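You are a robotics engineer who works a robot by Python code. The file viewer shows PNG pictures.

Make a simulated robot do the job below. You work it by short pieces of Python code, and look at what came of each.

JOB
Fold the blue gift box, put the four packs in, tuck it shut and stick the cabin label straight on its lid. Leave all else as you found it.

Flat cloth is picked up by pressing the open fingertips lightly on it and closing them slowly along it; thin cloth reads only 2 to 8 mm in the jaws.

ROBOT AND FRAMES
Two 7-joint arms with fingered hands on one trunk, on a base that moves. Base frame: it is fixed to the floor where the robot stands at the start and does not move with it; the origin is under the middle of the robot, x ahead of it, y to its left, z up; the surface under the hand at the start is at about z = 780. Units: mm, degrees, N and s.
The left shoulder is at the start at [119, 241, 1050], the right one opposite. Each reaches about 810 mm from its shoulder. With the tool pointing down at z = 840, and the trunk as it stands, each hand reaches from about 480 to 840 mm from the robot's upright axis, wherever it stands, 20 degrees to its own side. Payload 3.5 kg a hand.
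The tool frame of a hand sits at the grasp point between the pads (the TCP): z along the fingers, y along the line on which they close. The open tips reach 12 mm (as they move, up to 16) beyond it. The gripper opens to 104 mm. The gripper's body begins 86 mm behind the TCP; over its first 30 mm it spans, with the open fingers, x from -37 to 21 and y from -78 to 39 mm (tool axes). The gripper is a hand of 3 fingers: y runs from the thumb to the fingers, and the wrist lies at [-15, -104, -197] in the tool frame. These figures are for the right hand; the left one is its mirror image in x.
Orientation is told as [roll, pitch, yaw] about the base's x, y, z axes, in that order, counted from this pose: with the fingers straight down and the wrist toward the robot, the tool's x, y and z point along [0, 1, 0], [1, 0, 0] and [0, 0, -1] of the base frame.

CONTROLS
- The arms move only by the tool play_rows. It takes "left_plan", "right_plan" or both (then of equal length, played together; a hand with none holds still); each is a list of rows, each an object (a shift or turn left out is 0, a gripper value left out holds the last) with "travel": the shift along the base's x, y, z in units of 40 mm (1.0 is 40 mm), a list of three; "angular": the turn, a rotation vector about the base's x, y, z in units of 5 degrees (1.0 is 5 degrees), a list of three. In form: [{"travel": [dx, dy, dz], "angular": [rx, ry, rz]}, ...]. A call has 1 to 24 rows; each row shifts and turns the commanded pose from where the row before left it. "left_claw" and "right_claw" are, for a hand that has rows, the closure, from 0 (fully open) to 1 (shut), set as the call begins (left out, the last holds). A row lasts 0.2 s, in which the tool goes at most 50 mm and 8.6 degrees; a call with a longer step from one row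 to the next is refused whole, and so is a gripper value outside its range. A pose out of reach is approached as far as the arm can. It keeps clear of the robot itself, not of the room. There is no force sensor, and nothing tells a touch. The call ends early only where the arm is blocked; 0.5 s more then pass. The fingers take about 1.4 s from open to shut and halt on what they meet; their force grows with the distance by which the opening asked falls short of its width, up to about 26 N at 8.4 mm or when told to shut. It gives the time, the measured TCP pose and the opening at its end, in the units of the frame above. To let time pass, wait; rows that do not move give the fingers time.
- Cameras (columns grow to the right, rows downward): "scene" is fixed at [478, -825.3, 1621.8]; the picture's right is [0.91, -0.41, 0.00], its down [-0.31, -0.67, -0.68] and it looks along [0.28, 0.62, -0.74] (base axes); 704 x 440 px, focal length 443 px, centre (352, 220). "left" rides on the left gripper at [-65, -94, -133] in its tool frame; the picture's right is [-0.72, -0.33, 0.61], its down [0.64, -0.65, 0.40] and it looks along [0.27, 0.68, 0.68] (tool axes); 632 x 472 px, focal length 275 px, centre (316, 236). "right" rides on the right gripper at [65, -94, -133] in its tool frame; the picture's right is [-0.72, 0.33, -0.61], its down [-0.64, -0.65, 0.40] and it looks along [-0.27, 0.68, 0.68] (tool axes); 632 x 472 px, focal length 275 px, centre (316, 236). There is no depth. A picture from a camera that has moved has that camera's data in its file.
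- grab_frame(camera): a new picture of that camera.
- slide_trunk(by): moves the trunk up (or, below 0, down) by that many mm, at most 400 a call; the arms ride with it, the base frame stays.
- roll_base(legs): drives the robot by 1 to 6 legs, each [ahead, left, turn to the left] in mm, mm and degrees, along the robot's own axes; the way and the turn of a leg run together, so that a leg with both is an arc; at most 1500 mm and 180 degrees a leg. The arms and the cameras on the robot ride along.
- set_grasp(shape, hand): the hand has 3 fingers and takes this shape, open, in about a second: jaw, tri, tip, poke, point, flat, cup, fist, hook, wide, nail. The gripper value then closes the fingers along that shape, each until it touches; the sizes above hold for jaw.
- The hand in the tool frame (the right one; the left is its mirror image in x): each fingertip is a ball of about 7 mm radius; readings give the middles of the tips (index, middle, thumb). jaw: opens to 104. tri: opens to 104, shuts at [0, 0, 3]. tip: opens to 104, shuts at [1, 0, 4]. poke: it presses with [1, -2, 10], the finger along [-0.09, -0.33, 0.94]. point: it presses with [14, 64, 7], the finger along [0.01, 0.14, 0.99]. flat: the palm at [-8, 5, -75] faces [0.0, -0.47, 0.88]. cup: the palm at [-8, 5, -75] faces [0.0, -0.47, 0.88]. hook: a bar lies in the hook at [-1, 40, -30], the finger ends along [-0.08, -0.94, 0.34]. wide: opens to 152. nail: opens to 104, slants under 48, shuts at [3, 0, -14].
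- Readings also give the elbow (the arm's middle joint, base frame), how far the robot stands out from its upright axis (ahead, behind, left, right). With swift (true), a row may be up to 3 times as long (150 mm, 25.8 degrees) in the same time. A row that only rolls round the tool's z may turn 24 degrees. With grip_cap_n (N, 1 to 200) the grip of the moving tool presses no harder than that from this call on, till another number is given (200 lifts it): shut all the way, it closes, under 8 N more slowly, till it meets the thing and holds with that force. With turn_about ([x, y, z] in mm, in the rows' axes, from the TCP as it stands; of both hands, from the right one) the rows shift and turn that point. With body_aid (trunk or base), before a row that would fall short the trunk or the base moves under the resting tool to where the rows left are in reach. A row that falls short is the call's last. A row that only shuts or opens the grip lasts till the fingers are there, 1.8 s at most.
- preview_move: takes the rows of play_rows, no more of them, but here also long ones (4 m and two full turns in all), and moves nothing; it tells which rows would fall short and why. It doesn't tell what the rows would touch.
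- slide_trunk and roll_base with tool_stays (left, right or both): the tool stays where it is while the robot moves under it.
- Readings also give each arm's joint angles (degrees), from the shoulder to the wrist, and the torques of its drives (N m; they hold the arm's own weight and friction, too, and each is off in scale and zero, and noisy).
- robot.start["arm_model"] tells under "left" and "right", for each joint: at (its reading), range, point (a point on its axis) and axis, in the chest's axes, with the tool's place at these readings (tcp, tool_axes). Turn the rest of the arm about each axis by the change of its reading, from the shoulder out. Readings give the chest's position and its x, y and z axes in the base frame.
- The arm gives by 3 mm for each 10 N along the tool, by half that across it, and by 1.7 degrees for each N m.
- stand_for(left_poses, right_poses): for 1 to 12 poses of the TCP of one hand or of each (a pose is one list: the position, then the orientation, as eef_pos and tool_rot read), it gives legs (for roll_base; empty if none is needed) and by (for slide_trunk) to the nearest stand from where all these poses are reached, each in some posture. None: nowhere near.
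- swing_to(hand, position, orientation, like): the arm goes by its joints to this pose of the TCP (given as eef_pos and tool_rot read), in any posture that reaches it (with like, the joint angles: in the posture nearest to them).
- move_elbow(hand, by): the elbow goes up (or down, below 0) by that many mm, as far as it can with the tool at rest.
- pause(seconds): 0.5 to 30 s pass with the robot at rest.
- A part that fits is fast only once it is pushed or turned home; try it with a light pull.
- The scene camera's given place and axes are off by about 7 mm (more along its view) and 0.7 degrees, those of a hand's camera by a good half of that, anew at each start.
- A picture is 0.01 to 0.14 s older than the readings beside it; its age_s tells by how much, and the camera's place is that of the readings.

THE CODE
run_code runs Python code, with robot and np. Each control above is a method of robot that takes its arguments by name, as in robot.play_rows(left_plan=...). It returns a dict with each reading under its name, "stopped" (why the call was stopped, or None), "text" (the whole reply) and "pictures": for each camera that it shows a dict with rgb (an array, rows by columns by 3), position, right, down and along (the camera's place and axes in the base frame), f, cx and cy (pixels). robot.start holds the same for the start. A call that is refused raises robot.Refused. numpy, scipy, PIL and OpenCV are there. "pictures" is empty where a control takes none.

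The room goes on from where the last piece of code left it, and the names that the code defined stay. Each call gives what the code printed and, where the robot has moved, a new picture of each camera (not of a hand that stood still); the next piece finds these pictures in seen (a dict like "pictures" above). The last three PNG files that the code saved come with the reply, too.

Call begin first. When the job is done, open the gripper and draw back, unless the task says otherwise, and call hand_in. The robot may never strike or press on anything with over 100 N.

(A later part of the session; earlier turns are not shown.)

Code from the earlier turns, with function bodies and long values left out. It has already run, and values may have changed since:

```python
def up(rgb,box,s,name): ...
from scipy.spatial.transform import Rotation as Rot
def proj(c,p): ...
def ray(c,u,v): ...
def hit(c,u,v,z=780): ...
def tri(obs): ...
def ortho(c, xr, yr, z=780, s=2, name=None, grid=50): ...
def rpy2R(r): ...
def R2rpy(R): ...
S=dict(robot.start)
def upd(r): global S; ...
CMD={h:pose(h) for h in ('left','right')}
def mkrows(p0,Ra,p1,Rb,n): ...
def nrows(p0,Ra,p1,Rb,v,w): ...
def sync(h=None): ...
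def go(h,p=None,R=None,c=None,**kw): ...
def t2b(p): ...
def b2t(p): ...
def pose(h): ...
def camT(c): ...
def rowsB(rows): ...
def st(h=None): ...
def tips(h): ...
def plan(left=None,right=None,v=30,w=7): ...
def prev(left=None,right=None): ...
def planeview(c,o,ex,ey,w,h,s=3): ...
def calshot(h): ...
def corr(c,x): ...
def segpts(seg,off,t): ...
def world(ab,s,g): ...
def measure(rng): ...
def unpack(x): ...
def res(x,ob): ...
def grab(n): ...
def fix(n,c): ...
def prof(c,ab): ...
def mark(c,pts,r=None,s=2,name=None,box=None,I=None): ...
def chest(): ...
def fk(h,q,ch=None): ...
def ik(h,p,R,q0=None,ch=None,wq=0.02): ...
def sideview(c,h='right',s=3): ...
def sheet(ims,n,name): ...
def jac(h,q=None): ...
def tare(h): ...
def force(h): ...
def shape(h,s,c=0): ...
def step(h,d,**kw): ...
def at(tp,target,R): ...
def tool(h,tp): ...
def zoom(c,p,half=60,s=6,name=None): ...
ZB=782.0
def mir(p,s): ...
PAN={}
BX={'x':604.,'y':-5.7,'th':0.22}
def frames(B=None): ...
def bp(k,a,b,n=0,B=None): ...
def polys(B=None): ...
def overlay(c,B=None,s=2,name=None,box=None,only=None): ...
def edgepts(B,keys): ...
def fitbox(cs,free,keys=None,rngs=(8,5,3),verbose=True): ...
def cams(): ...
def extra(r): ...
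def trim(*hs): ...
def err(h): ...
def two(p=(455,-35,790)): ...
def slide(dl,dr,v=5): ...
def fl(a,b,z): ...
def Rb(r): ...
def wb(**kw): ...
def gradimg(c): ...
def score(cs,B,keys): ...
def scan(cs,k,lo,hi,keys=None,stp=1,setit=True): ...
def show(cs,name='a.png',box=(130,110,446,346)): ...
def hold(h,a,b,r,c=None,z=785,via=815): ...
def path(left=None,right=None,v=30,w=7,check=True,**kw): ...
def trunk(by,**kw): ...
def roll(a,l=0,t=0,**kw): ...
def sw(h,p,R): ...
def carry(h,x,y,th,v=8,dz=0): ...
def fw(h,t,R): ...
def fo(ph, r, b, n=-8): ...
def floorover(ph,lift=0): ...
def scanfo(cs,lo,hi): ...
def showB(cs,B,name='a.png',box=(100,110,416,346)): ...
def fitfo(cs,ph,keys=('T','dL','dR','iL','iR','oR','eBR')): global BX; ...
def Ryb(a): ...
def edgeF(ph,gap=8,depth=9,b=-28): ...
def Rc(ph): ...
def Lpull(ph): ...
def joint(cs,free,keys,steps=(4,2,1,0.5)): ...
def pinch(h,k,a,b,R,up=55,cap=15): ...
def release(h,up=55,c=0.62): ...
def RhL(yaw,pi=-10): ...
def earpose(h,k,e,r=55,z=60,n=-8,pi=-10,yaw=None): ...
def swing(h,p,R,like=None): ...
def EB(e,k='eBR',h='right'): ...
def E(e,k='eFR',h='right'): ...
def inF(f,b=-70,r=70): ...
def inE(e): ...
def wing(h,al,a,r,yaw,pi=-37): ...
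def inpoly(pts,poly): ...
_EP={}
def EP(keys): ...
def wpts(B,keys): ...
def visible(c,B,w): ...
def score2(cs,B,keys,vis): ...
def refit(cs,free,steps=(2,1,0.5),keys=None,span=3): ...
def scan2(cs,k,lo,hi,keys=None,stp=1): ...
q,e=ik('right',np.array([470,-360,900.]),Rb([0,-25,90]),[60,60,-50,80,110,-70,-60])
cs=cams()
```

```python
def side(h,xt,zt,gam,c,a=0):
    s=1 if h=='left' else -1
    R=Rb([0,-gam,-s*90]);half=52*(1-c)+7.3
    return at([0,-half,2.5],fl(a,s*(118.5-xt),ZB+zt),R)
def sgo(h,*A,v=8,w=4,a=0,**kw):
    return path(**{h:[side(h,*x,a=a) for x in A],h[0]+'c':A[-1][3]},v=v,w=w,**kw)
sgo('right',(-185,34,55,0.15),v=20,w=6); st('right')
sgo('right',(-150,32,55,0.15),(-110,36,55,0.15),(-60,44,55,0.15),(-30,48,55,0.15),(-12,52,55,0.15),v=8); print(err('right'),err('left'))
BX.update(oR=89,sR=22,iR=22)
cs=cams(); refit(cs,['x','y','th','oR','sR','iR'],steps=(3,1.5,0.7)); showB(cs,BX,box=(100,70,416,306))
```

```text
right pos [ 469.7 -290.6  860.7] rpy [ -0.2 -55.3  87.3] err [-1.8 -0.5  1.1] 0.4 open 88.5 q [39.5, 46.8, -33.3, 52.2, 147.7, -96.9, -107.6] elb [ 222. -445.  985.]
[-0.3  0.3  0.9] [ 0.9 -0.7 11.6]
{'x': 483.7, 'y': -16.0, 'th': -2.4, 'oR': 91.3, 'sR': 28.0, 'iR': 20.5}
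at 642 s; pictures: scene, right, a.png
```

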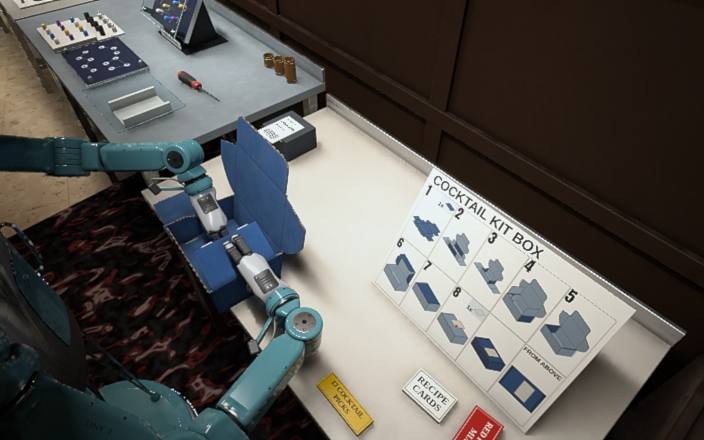

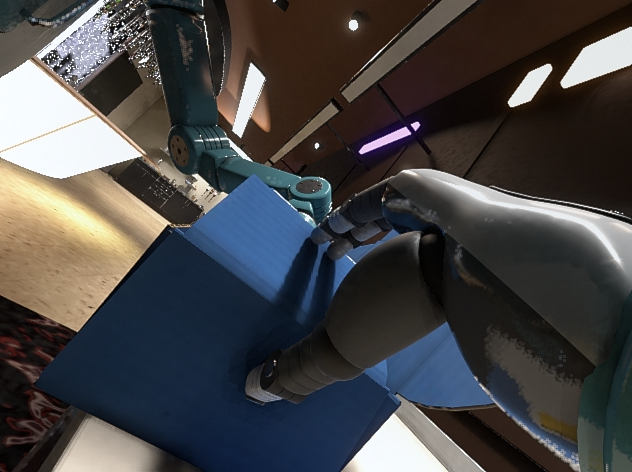

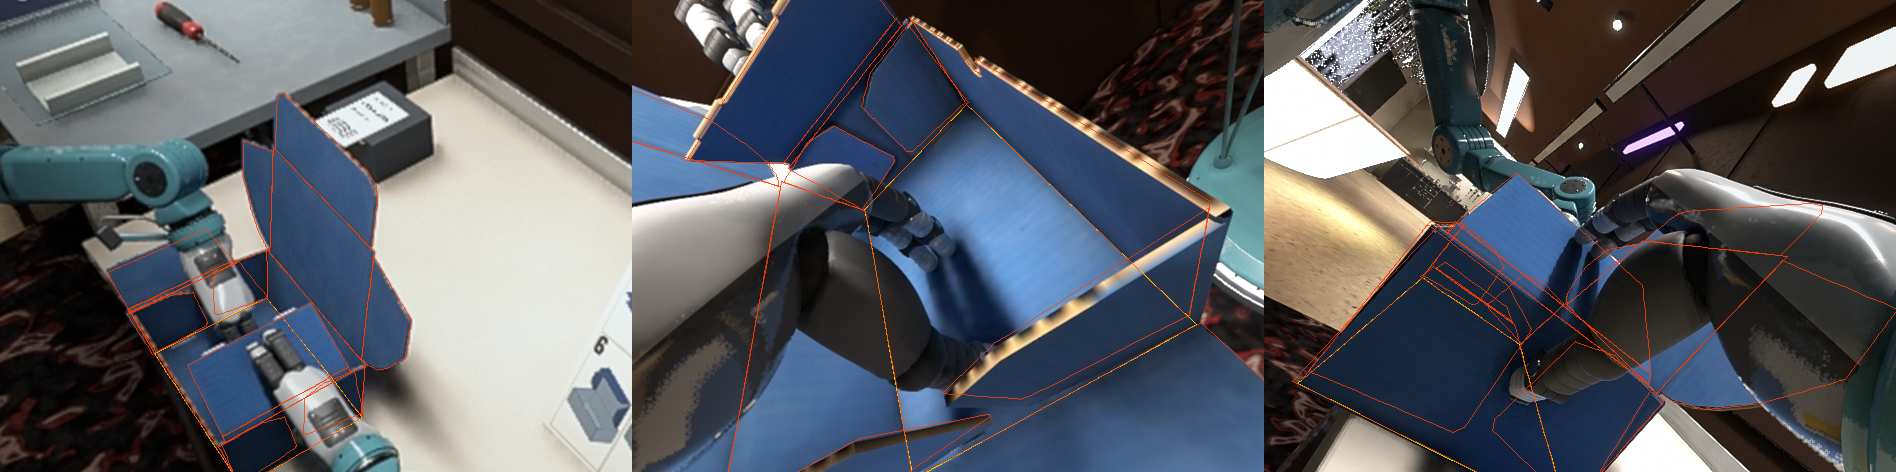

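```python
BX.update(x=484,y=-15,th=-2.6)
for x in ((-12,52,48,0.22),(-12,52,42,0.28),(-12,52,36,0.33),(-12,52,30,0.37),(-12,52,22,0.42),(-12,52,15,0.46)):
    sgo('right',x,v=6,w=3)
print(err('right'),err('left'),S['right_fingertips'])
BX.update(oR=89,sR=56,iR=56)
cs=cams(); refit(cs,['oR','sR','iR','B','F'],steps=(3,1.5,0.7)); showB(cs,BX,box=(100,70,416,306))
```

```text
[-0.8 -0.7  2.6] [ 1.6 -1.1 11.7] [[6.1, 34.4, 4.3], [-10.4, 35.5, 4.4], [0.5, -36.2, 2.5]]
{'oR': 89.7, 'sR': 59.1, 'iR': 55.3, 'B': 80.5, 'F': 89.7}
at 648 s; pictures: scene, right, a.png
```

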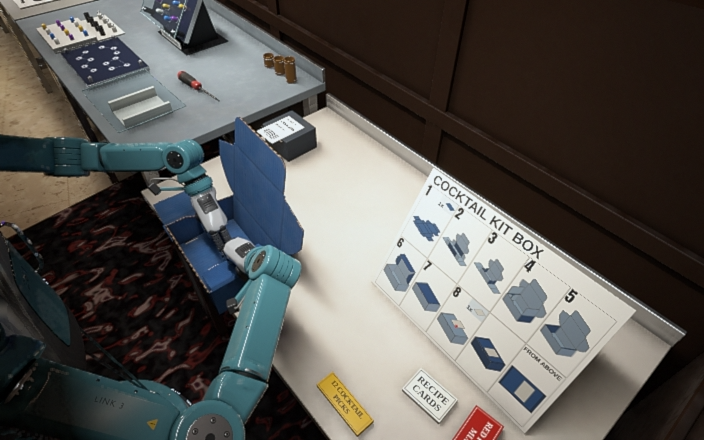

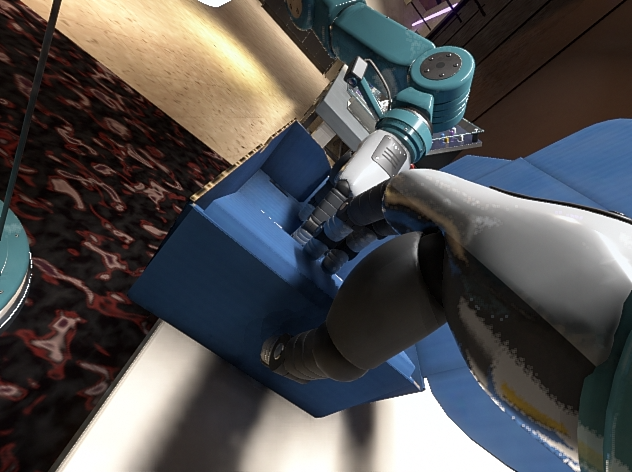

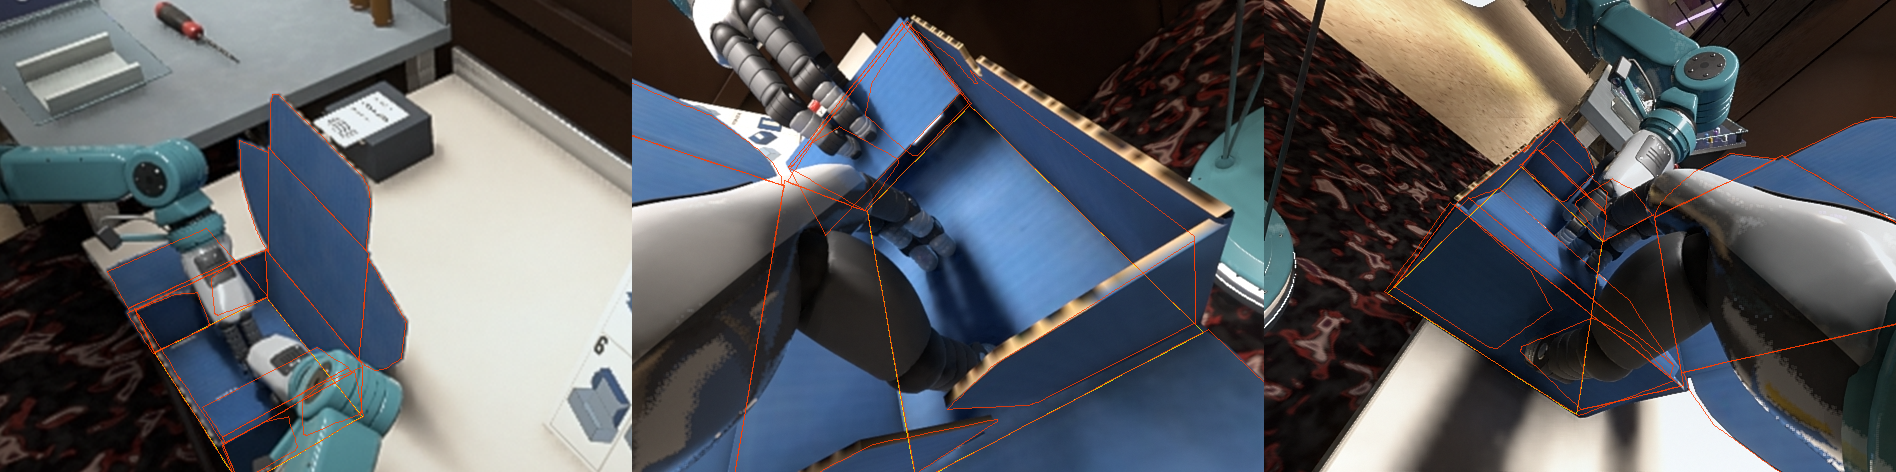

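```python
BX['F']=86
for x in ((-11,50,8,0.51),(-11,46,2,0.57),(-10,42,0,0.64),(-10,38,0,0.72),(-9.5,35,0,0.80)):
    sgo('right',x,v=5,w=3,grip_cap_n=200)
print(err('right'),err('left'),S['right_fingertips'],S['right_opening'])
BX.update(oR=89,sR=84,iR=84)
cs=cams(); refit(cs,['oR','iR','B'],steps=(2,1)); showB(cs,BX,box=(100,70,416,306))
up(cs[1]['rgb'],(130,0,400,200),4,'b.png')
```

```text
[ 0.6  9.5 19.6] [ 0.6 -1.3 10.8] [[6.0, 34.7, 3.9], [-10.9, 36.8, 2.5], [0.2, -26.5, 2.4]] 50.6
{'oR': 91.0, 'iR': 96.0, 'B': 80.5}
at 653 s; pictures: scene, right, a.png, b.png
```

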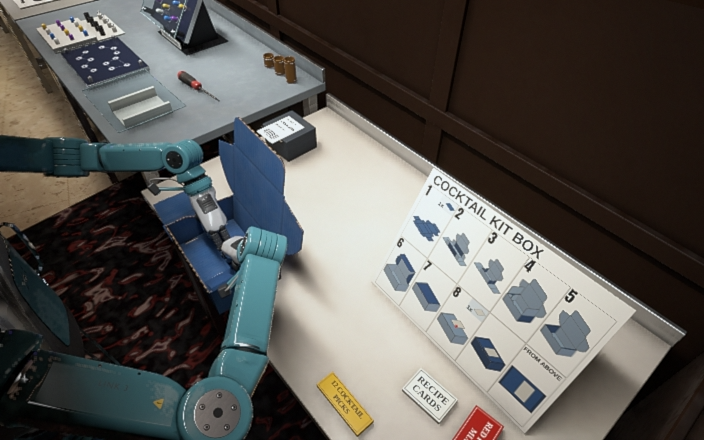

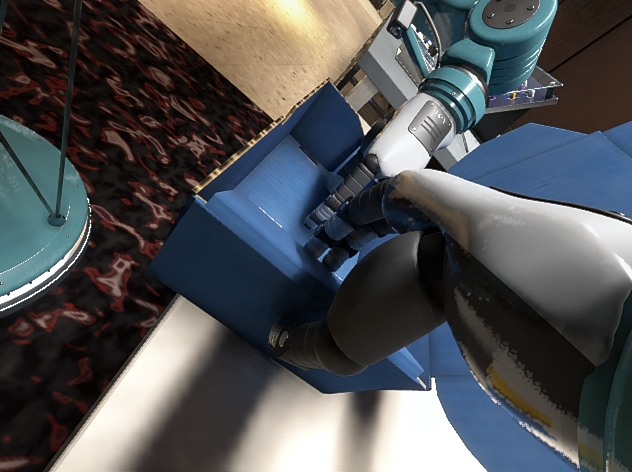

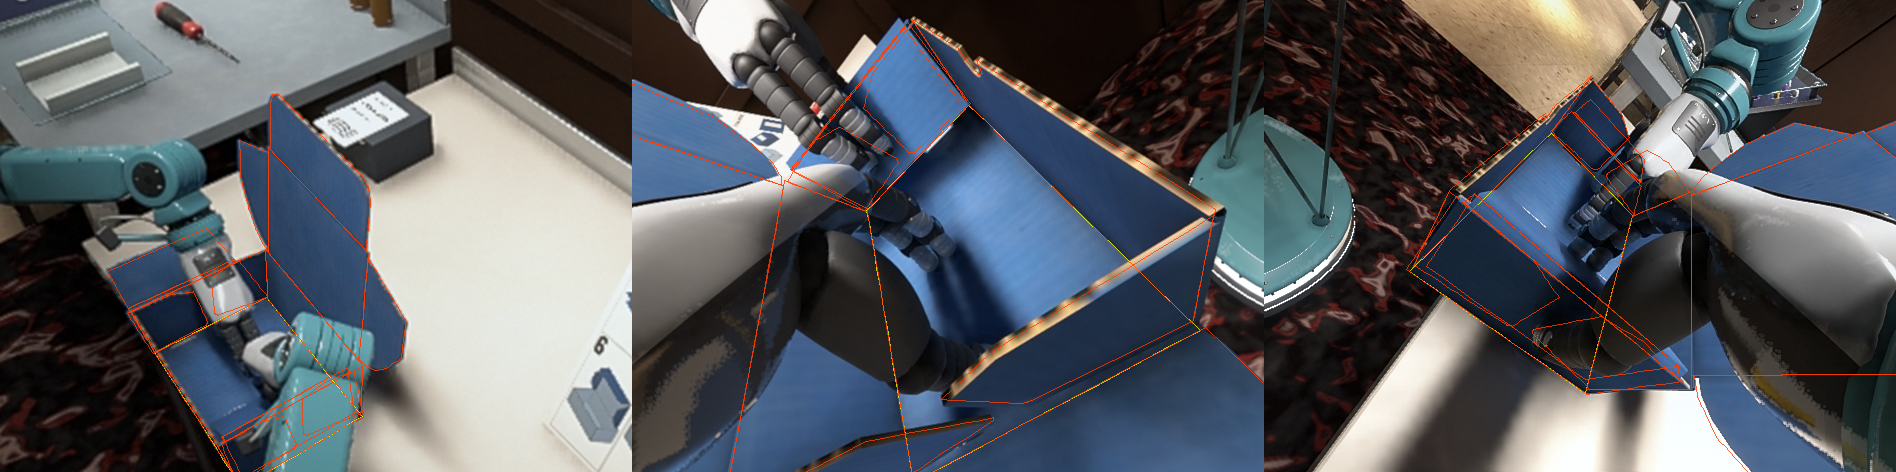

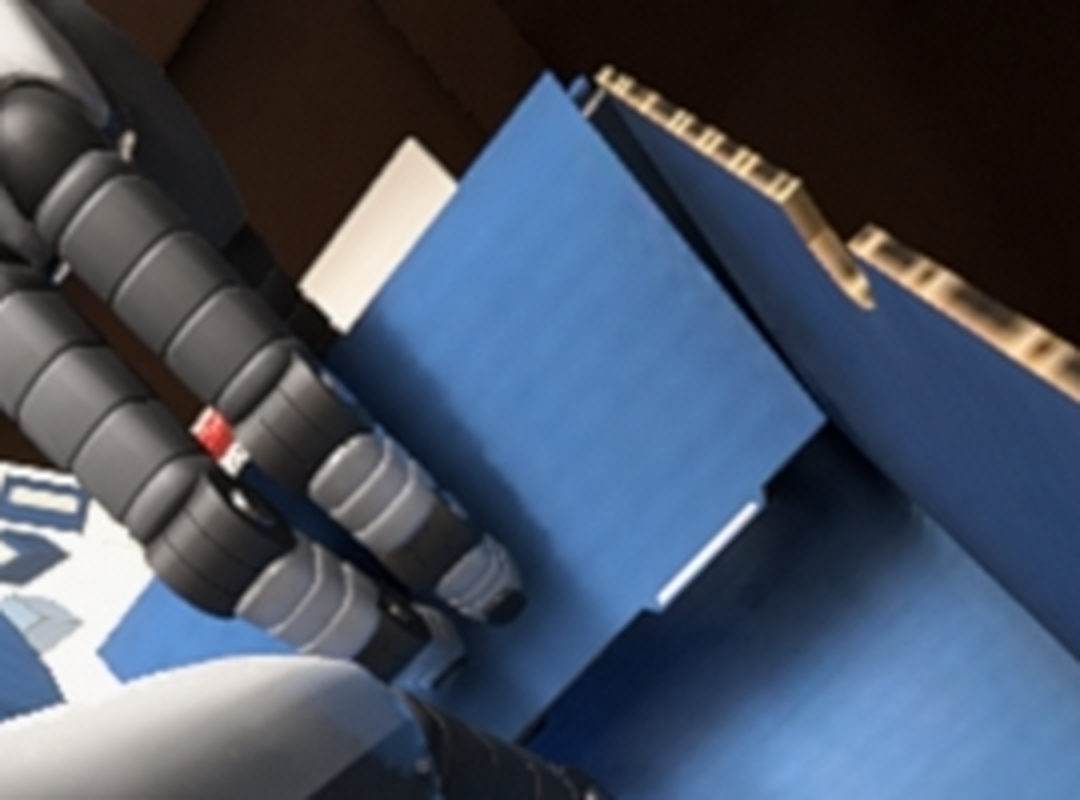

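```python
c0=cs
sgo('right',(-11,46,4,0.6),v=6,tol=30); sgo('right',(-11,52,12,0.48),v=6); print(err('right'),S['right_fingertips'])
cs=cams()
sheet([zoom(c0[2],bp('oR',-74,-202),50,7),zoom(c0[2],bp('oR',74,-202),50,7),zoom(cs[2],bp('oR',-74,-202),50,7),zoom(cs[2],bp('oR',74,-202),50,7)],2,'a.png')
up(c0[0]['rgb'],(190,200,320,330),8,'b.png')
```

```text
[-0.7  0.9  0.9] [[6.5, 34.1, 3.8], [-10.6, 33.9, 4.2], [1.4, -31.3, 2.8]]
at 658 s; pictures: scene, right, a.png, b.png
```

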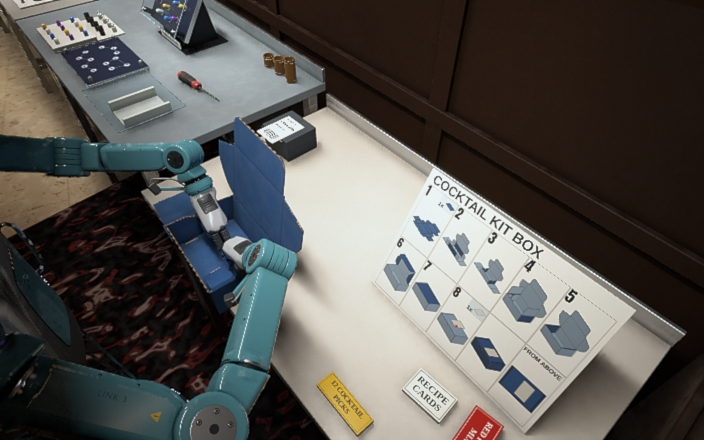

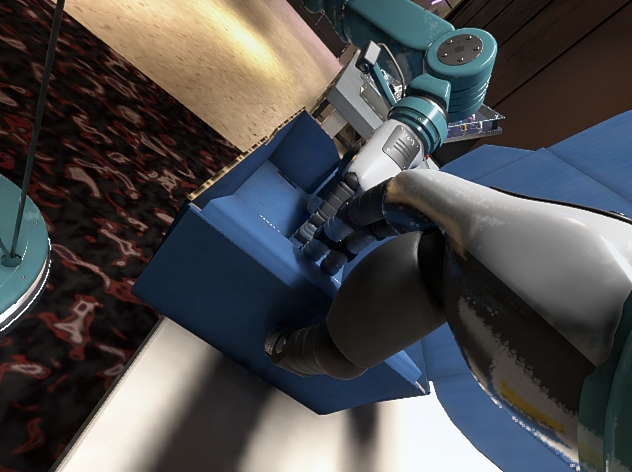

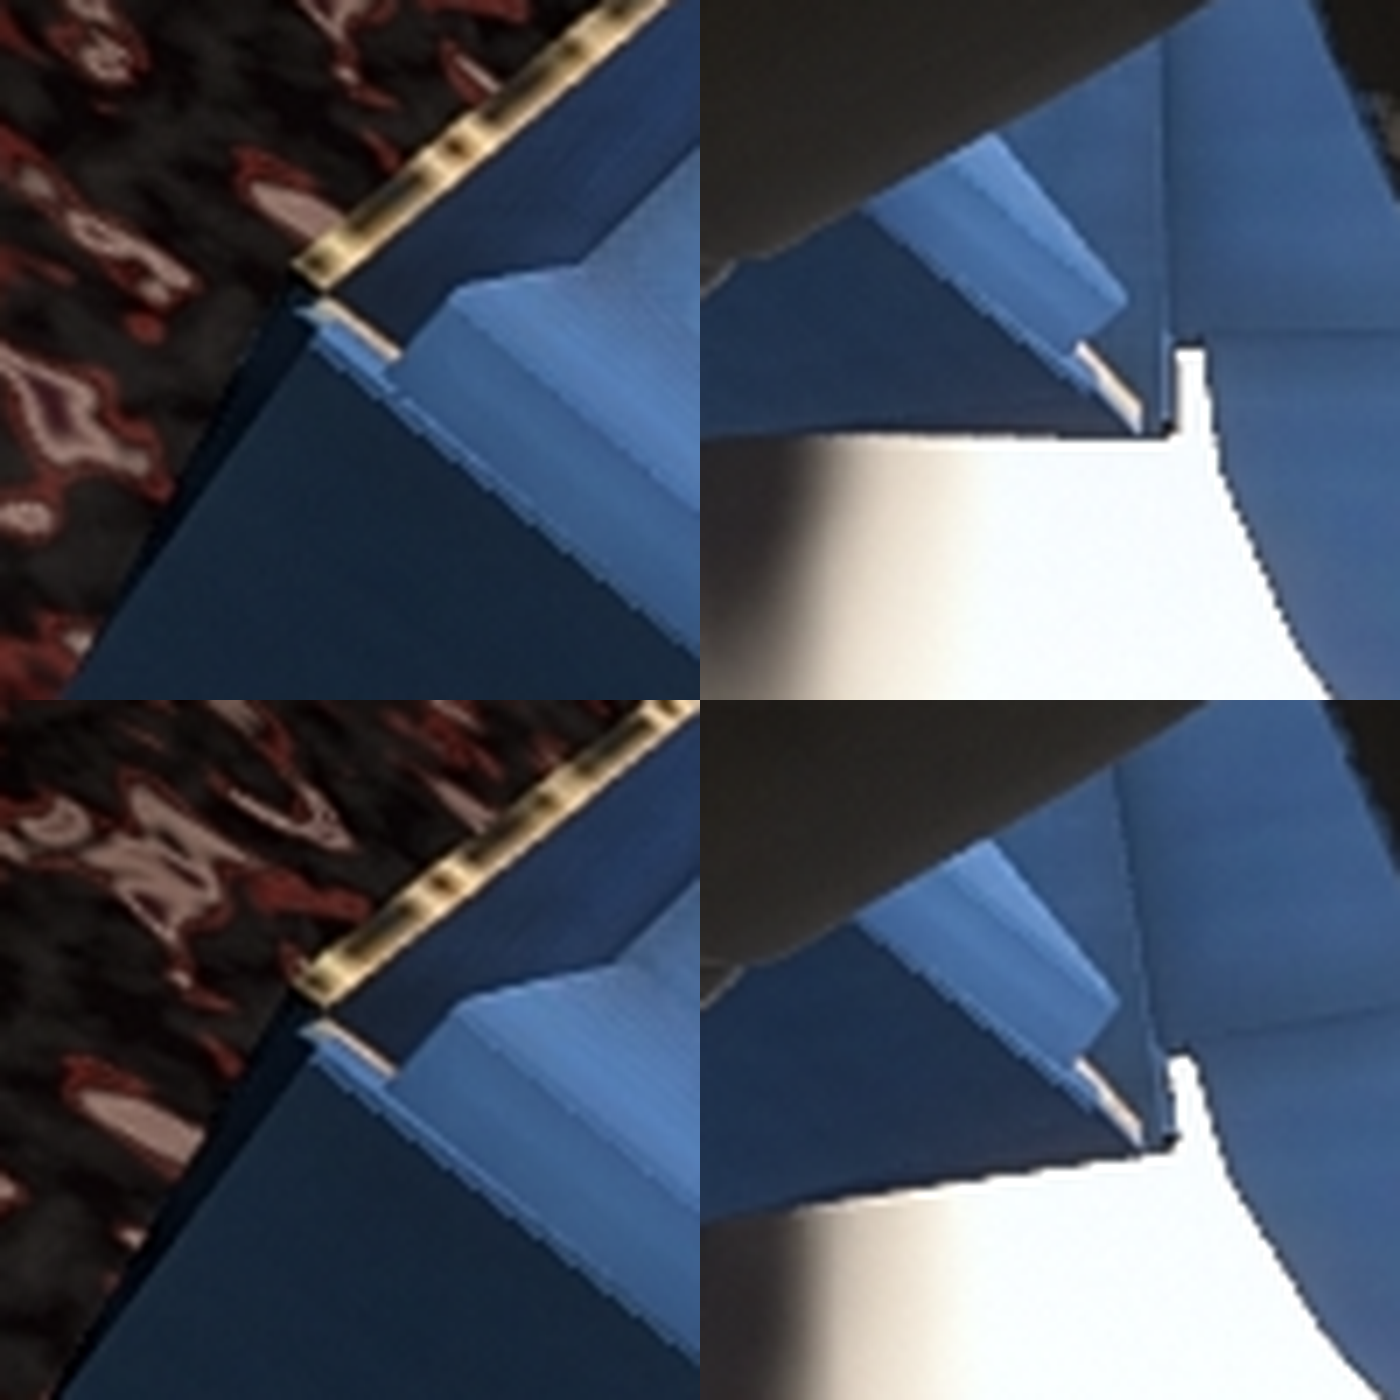

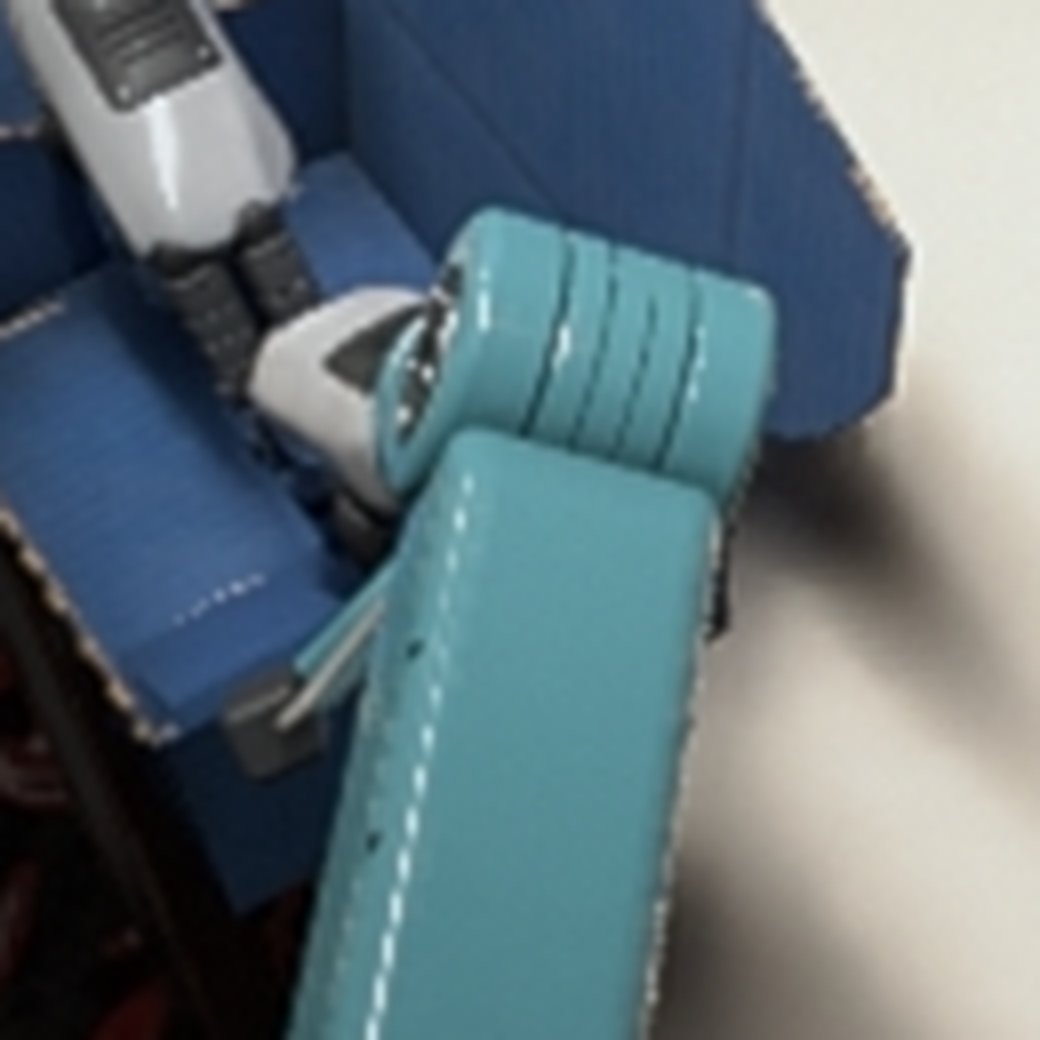

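```python
BX.update(x=484,y=-15,th=-2.6,oR=89,sR=60,iR=60,F=86)
def grid2(cs,keys=('iR','sR'),k1='sR',k2='iR',r1=range(20,125,5),r2=range(90,185,3)):
    out=[]
    for s in r1:
        for t in r2:
            B=wb(**{k1:s,k2:t-s});w,_,_=wpts(B,list(keys));out.append((score2(cs,B,list(keys),[np.ones(len(w),bool)]*len(cs)),s,t))
    out.sort(reverse=True);print([(round(a,1),b,c) for a,b,c in out[:6]]);BX[k1]=out[0][1];BX[k2]=out[0][2]-out[0][1]
grid2(c0); Ia=overlay(c0[1],s=4,box=(130,0,400,200),only=['iR','sR','oR','eFR','eBR'])
Ib=overlay(c0[2],s=6,box=(150,140,330,273),only=['iR','sR','oR','eFR','eBR'])
grid2(cs); Ic=overlay(cs[1],s=4,box=(130,0,400,200),only=['iR','sR','oR','eFR','eBR'])
Id=overlay(cs[2],s=6,box=(150,140,330,273),only=['iR','sR','oR','eFR','eBR'])
sheet([Ia,Ib,Ic,Id],2,'a.png')
```

```text
[(np.float64(94.3), 35, 138), (np.float64(91.5), 30, 138), (np.float64(91.0), 40, 138), (np.float64(90.1), 35, 132), (np.float64(88.8), 30, 129), (np.float64(88.8), 35, 135)]
[(np.float64(108.8), 40, 123), (np.float64(107.5), 20, 126), (np.float64(106.6), 25, 126), (np.float64(106.4), 20, 129), (np.float64(106.2), 30, 123), (np.float64(105.0), 20, 123)]
at 658 s; pictures: none, as the robot has not moved
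```

View /workdir/runs/start0/a.png

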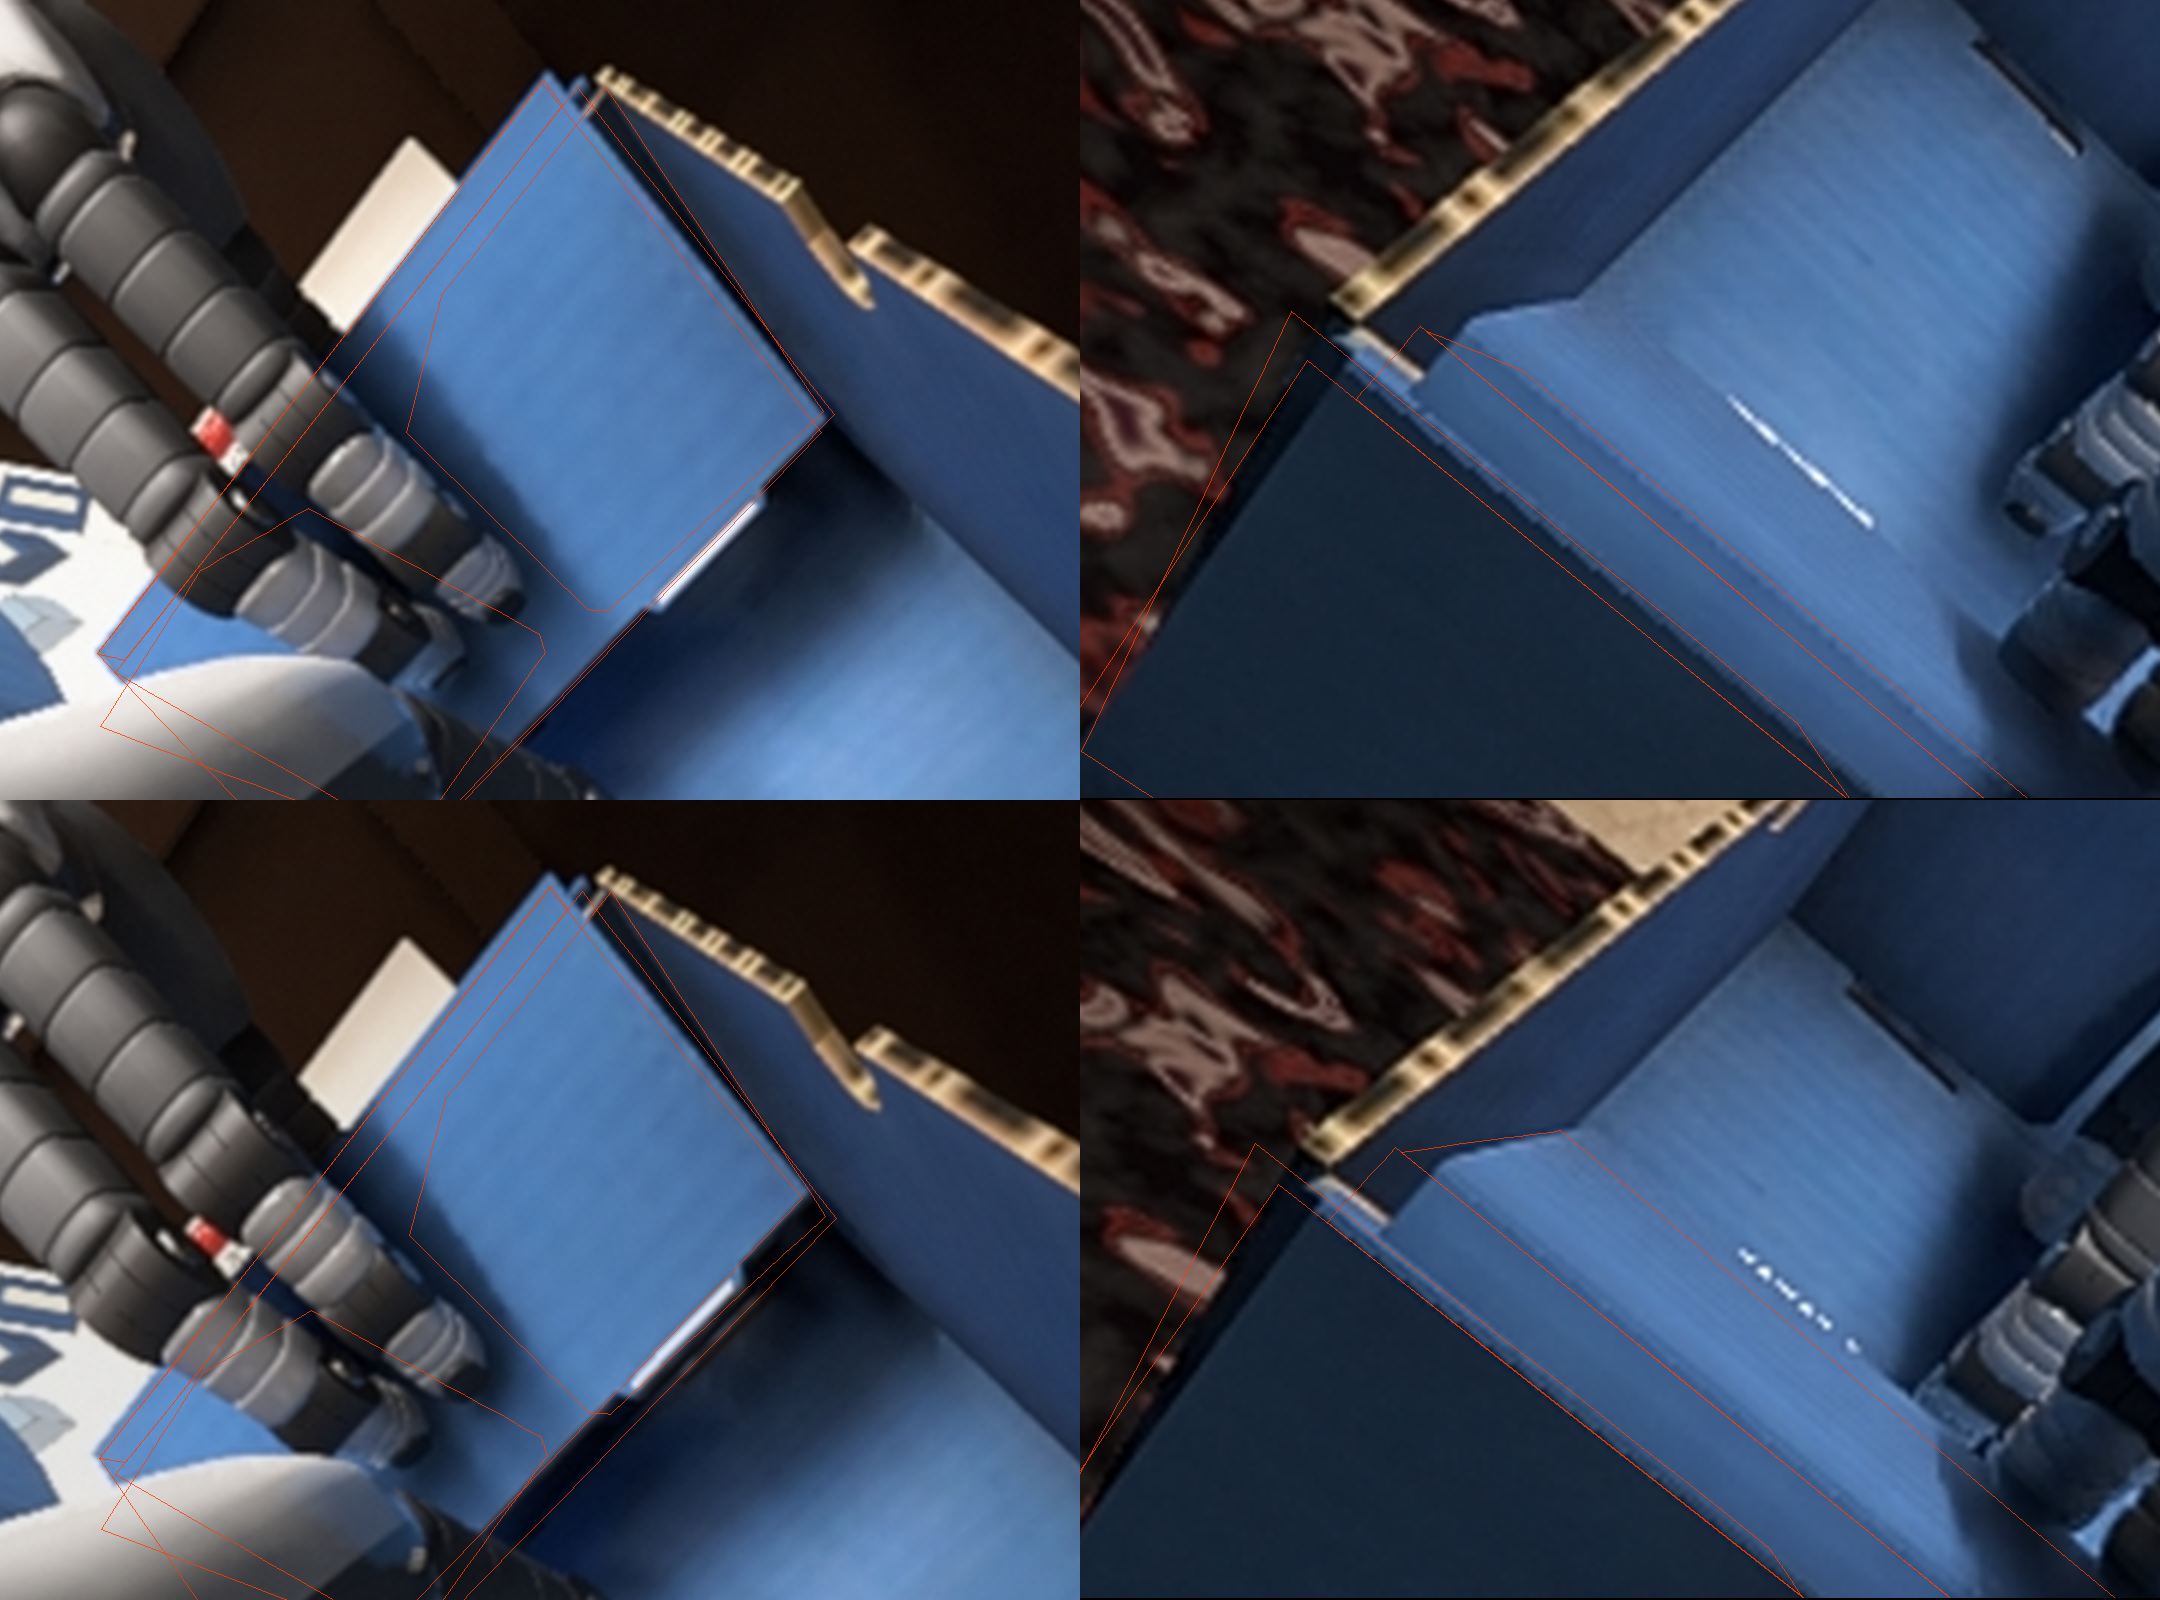

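```python
for x in ((-12,52,20,0.43),(-12,52,28,0.38)): sgo('right',x,v=6,w=3)
step('left',[0,0,25],v=6); go('left',fl(0,60,890),v=15,c=0.68)
go('left',fl(15,115,890),Rb([0,0,-84]),v=15)
BX.update(oR=88,sR=45,iR=50)
cs=cams(); refit(cs,['x','y','th','B','lid','F','eBL','eFL','oR'],steps=(2,1,0.5)); showB(cs,BX,box=(100,70,416,306))
```

```text
{'x': 484.5, 'y': -9.0, 'th': -3.0, 'B': 80.5, 'lid': -1.5, 'F': 88.5, 'eBL': 91.5, 'eFL': 91.0, 'oR': 82.0}
at 665 s; pictures: scene, right, left, a.png
```

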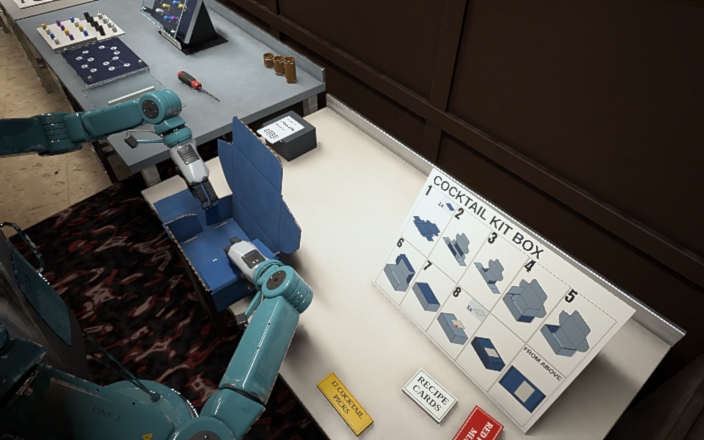

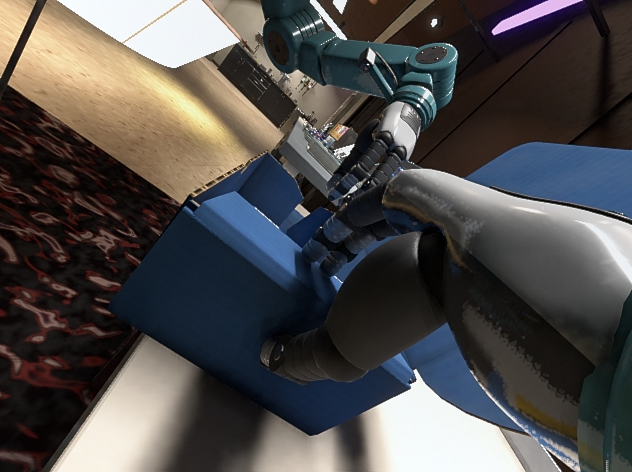

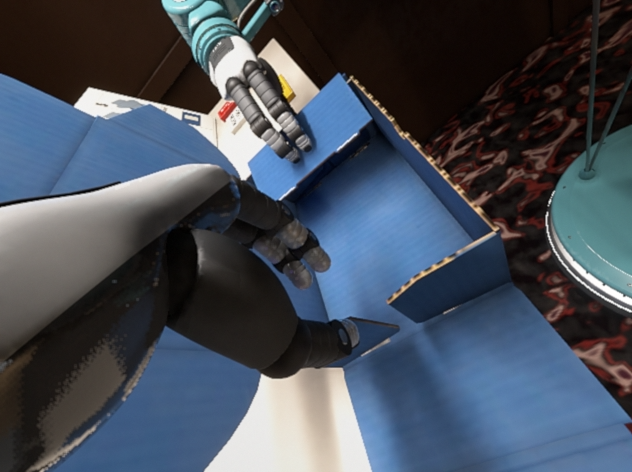

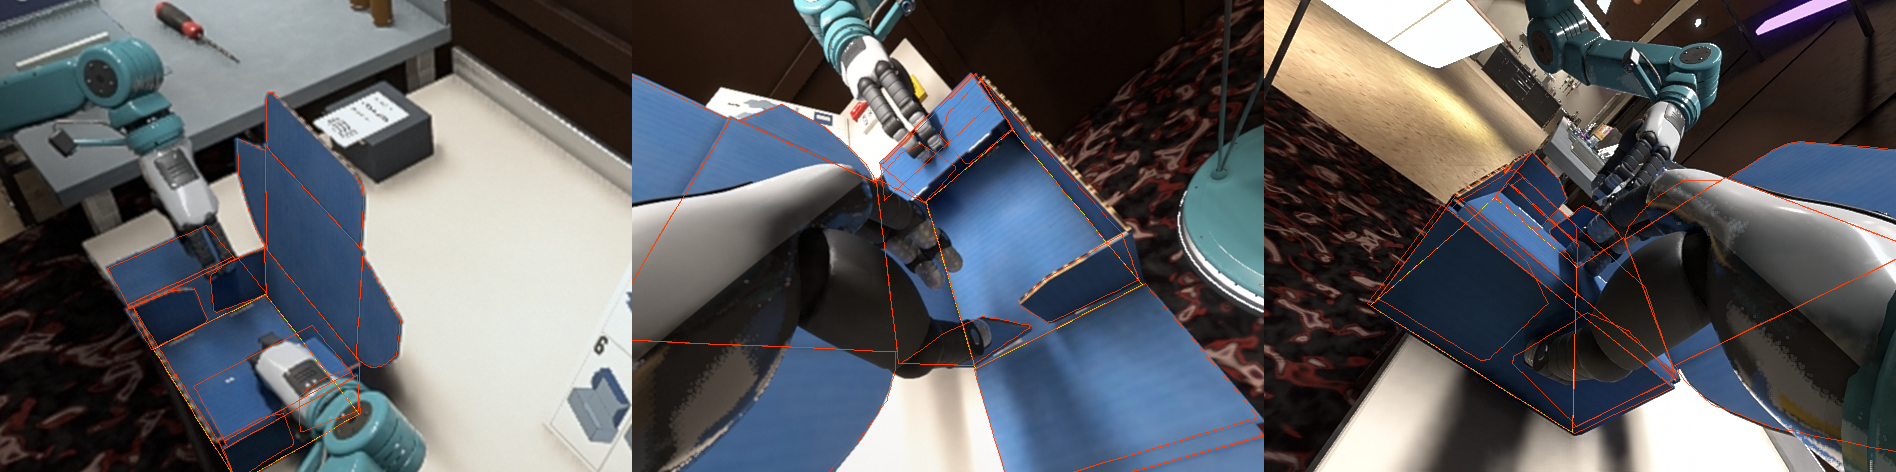

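```python
import inspect
print(BX)
st()
cs=cams()
showB(cs,BX,'a.png')
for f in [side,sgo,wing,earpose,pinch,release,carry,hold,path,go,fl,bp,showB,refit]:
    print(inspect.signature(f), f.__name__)
```

```text
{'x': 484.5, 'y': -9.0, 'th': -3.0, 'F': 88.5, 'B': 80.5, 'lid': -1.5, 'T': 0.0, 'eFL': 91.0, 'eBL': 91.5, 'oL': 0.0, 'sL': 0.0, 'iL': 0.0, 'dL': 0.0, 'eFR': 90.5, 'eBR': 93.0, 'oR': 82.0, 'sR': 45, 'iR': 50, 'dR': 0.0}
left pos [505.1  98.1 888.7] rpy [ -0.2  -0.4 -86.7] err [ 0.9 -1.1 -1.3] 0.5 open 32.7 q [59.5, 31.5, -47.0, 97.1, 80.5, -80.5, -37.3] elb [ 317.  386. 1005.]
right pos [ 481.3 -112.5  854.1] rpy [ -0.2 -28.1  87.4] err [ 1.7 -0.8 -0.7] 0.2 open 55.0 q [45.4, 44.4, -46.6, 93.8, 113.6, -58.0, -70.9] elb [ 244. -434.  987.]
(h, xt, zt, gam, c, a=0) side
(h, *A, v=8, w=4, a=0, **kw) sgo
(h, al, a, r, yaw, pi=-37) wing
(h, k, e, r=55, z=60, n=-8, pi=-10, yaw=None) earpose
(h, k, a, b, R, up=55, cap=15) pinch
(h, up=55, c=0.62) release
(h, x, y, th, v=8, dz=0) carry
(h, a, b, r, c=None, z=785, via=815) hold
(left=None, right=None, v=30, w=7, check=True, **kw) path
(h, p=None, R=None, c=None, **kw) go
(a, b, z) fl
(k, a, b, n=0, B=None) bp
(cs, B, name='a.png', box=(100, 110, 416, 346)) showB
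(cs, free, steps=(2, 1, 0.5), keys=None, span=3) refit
at 665 s; pictures: a.png
```

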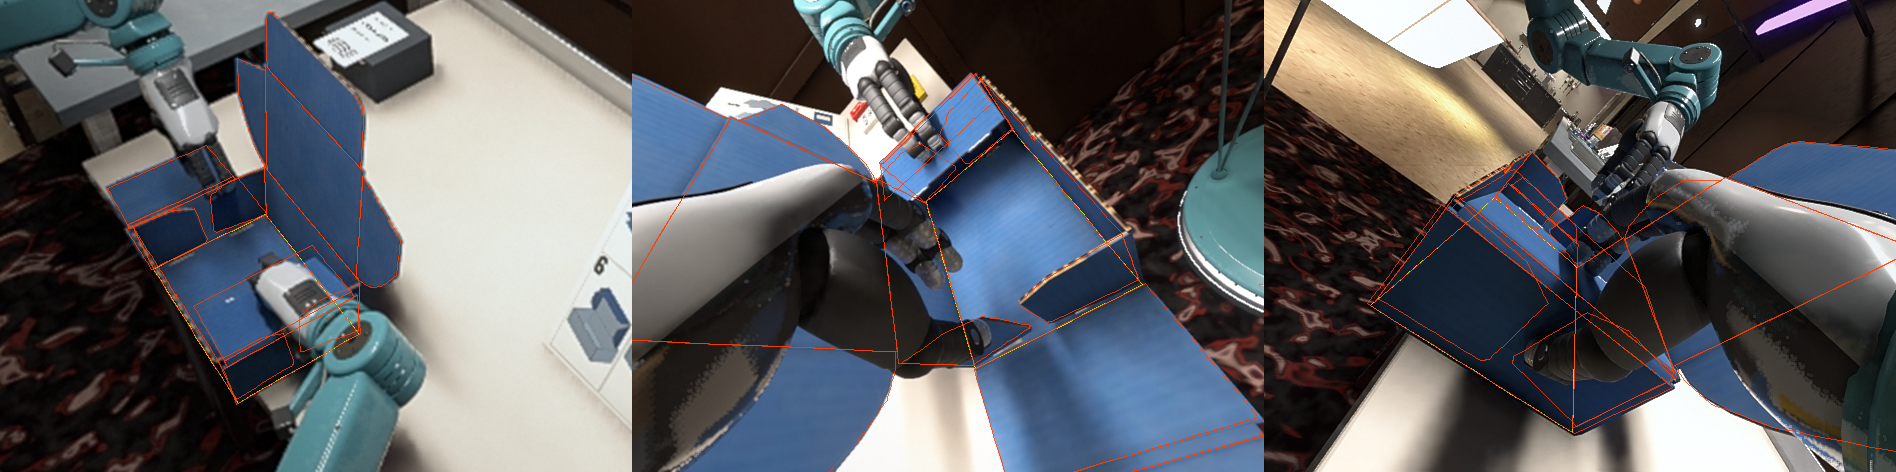

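```python
R=Rb([0,0,-88])
pg=bp('eBL',76.5+47,115.5+53)+R@np.array([0,2.5,-3.5])
print(pg, CMD['left'][0])
go('left',pg+[0,0,50],R)
go('left',pg,v=10)
print(err('left'))
cs=cams();showB(cs,BX,'a.png',box=(100,70,416,306))
```

```text
[522.38671781 100.78175915 840.59994883] [504.20130218  99.2011707  890.        ]
[ 0.3  2.  -0.6]
at 667 s; pictures: scene, left, a.png
```

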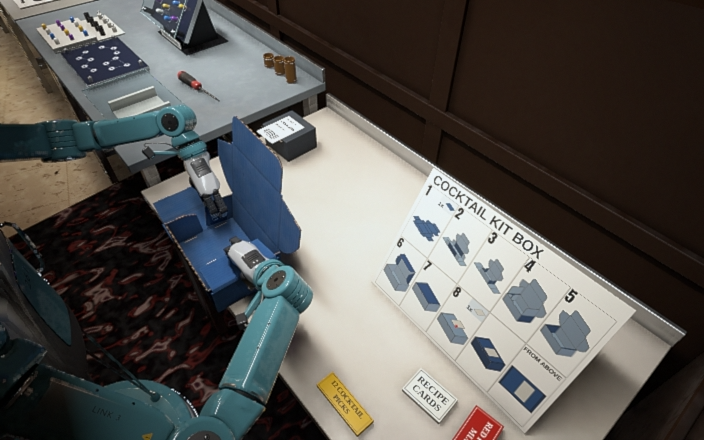

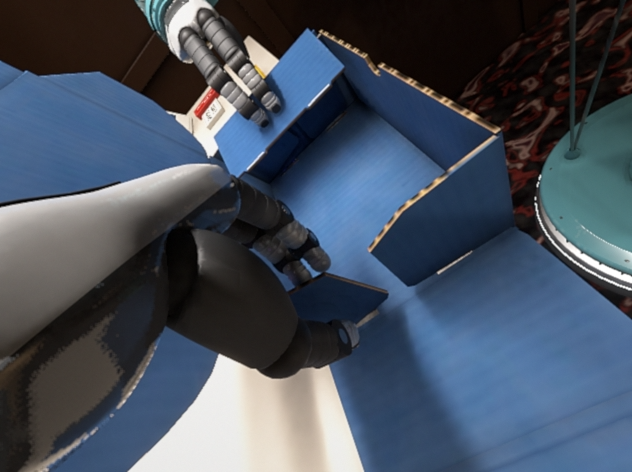

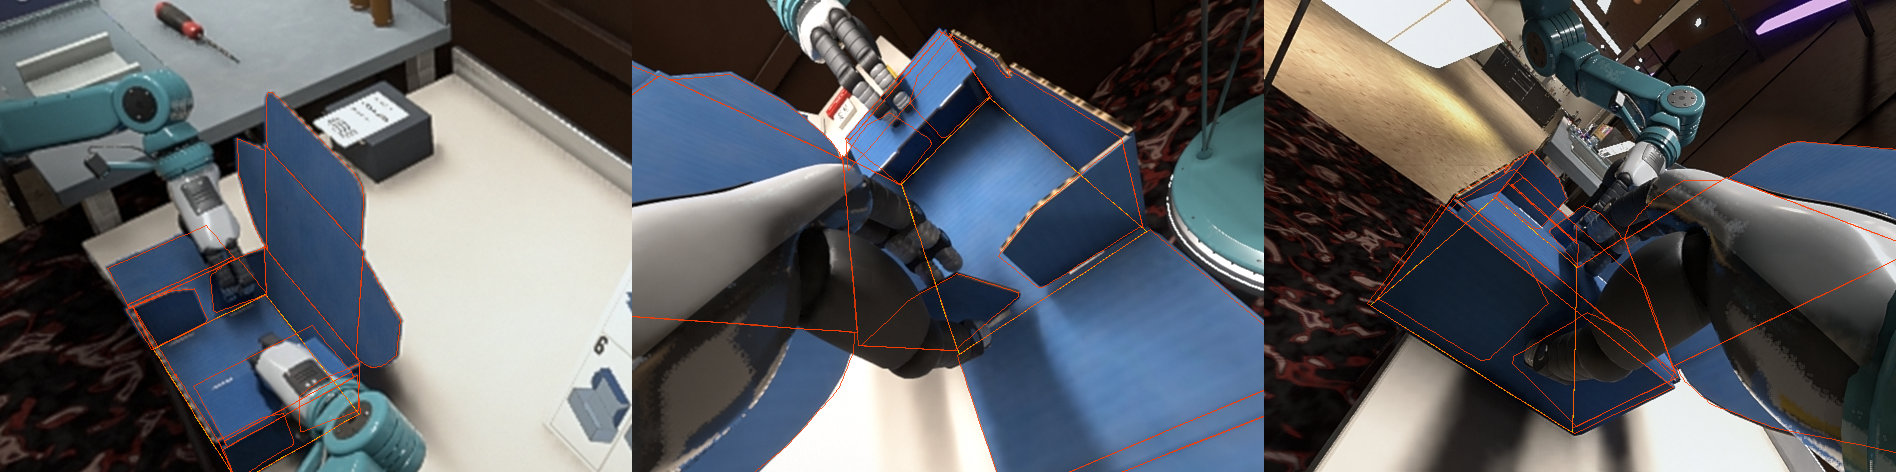

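```python
go('left',c=1,grip_cap_n=15); go('left'); print(S['left_fingertips'],err('left'))
def about(h,o,ax,ang,P=None):
    p,R=P or CMD[h];Q=Rot.from_rotvec(np.array(ax,float)/np.linalg.norm(ax)*ang,degrees=True).as_matrix()
    return (Q@(p-o)+o,Q@R)
def bax(): return fl(0,1,0)-fl(0,0,0)
def aax(): return fl(1,0,0)-fl(0,0,0)
o=fl(76.5,0,ZB)
path(left=[about('left',o,bax(),-x) for x in (3,6,8.5)],v=5,w=2)
print(err('left'),err('right'))
BX['B']=89
cs=cams();refit(cs,['x','y','th','B','F','lid']);showB(cs,BX,'a.png',box=(100,70,416,306))
```

```text
[[-3.9, 4.7, 3.8], [11.2, 4.5, 3.7], [0.6, -6.8, 2.6]] [-1.   1.5  2.6]
[-0.2  0.7  1.4] [ 1.7 -0.8 -1.1]
{'x': 483.5, 'y': -9.0, 'th': -2.8, 'B': 87.5, 'F': 89.0, 'lid': -1.5}
at 671 s; pictures: scene, left, a.png
```

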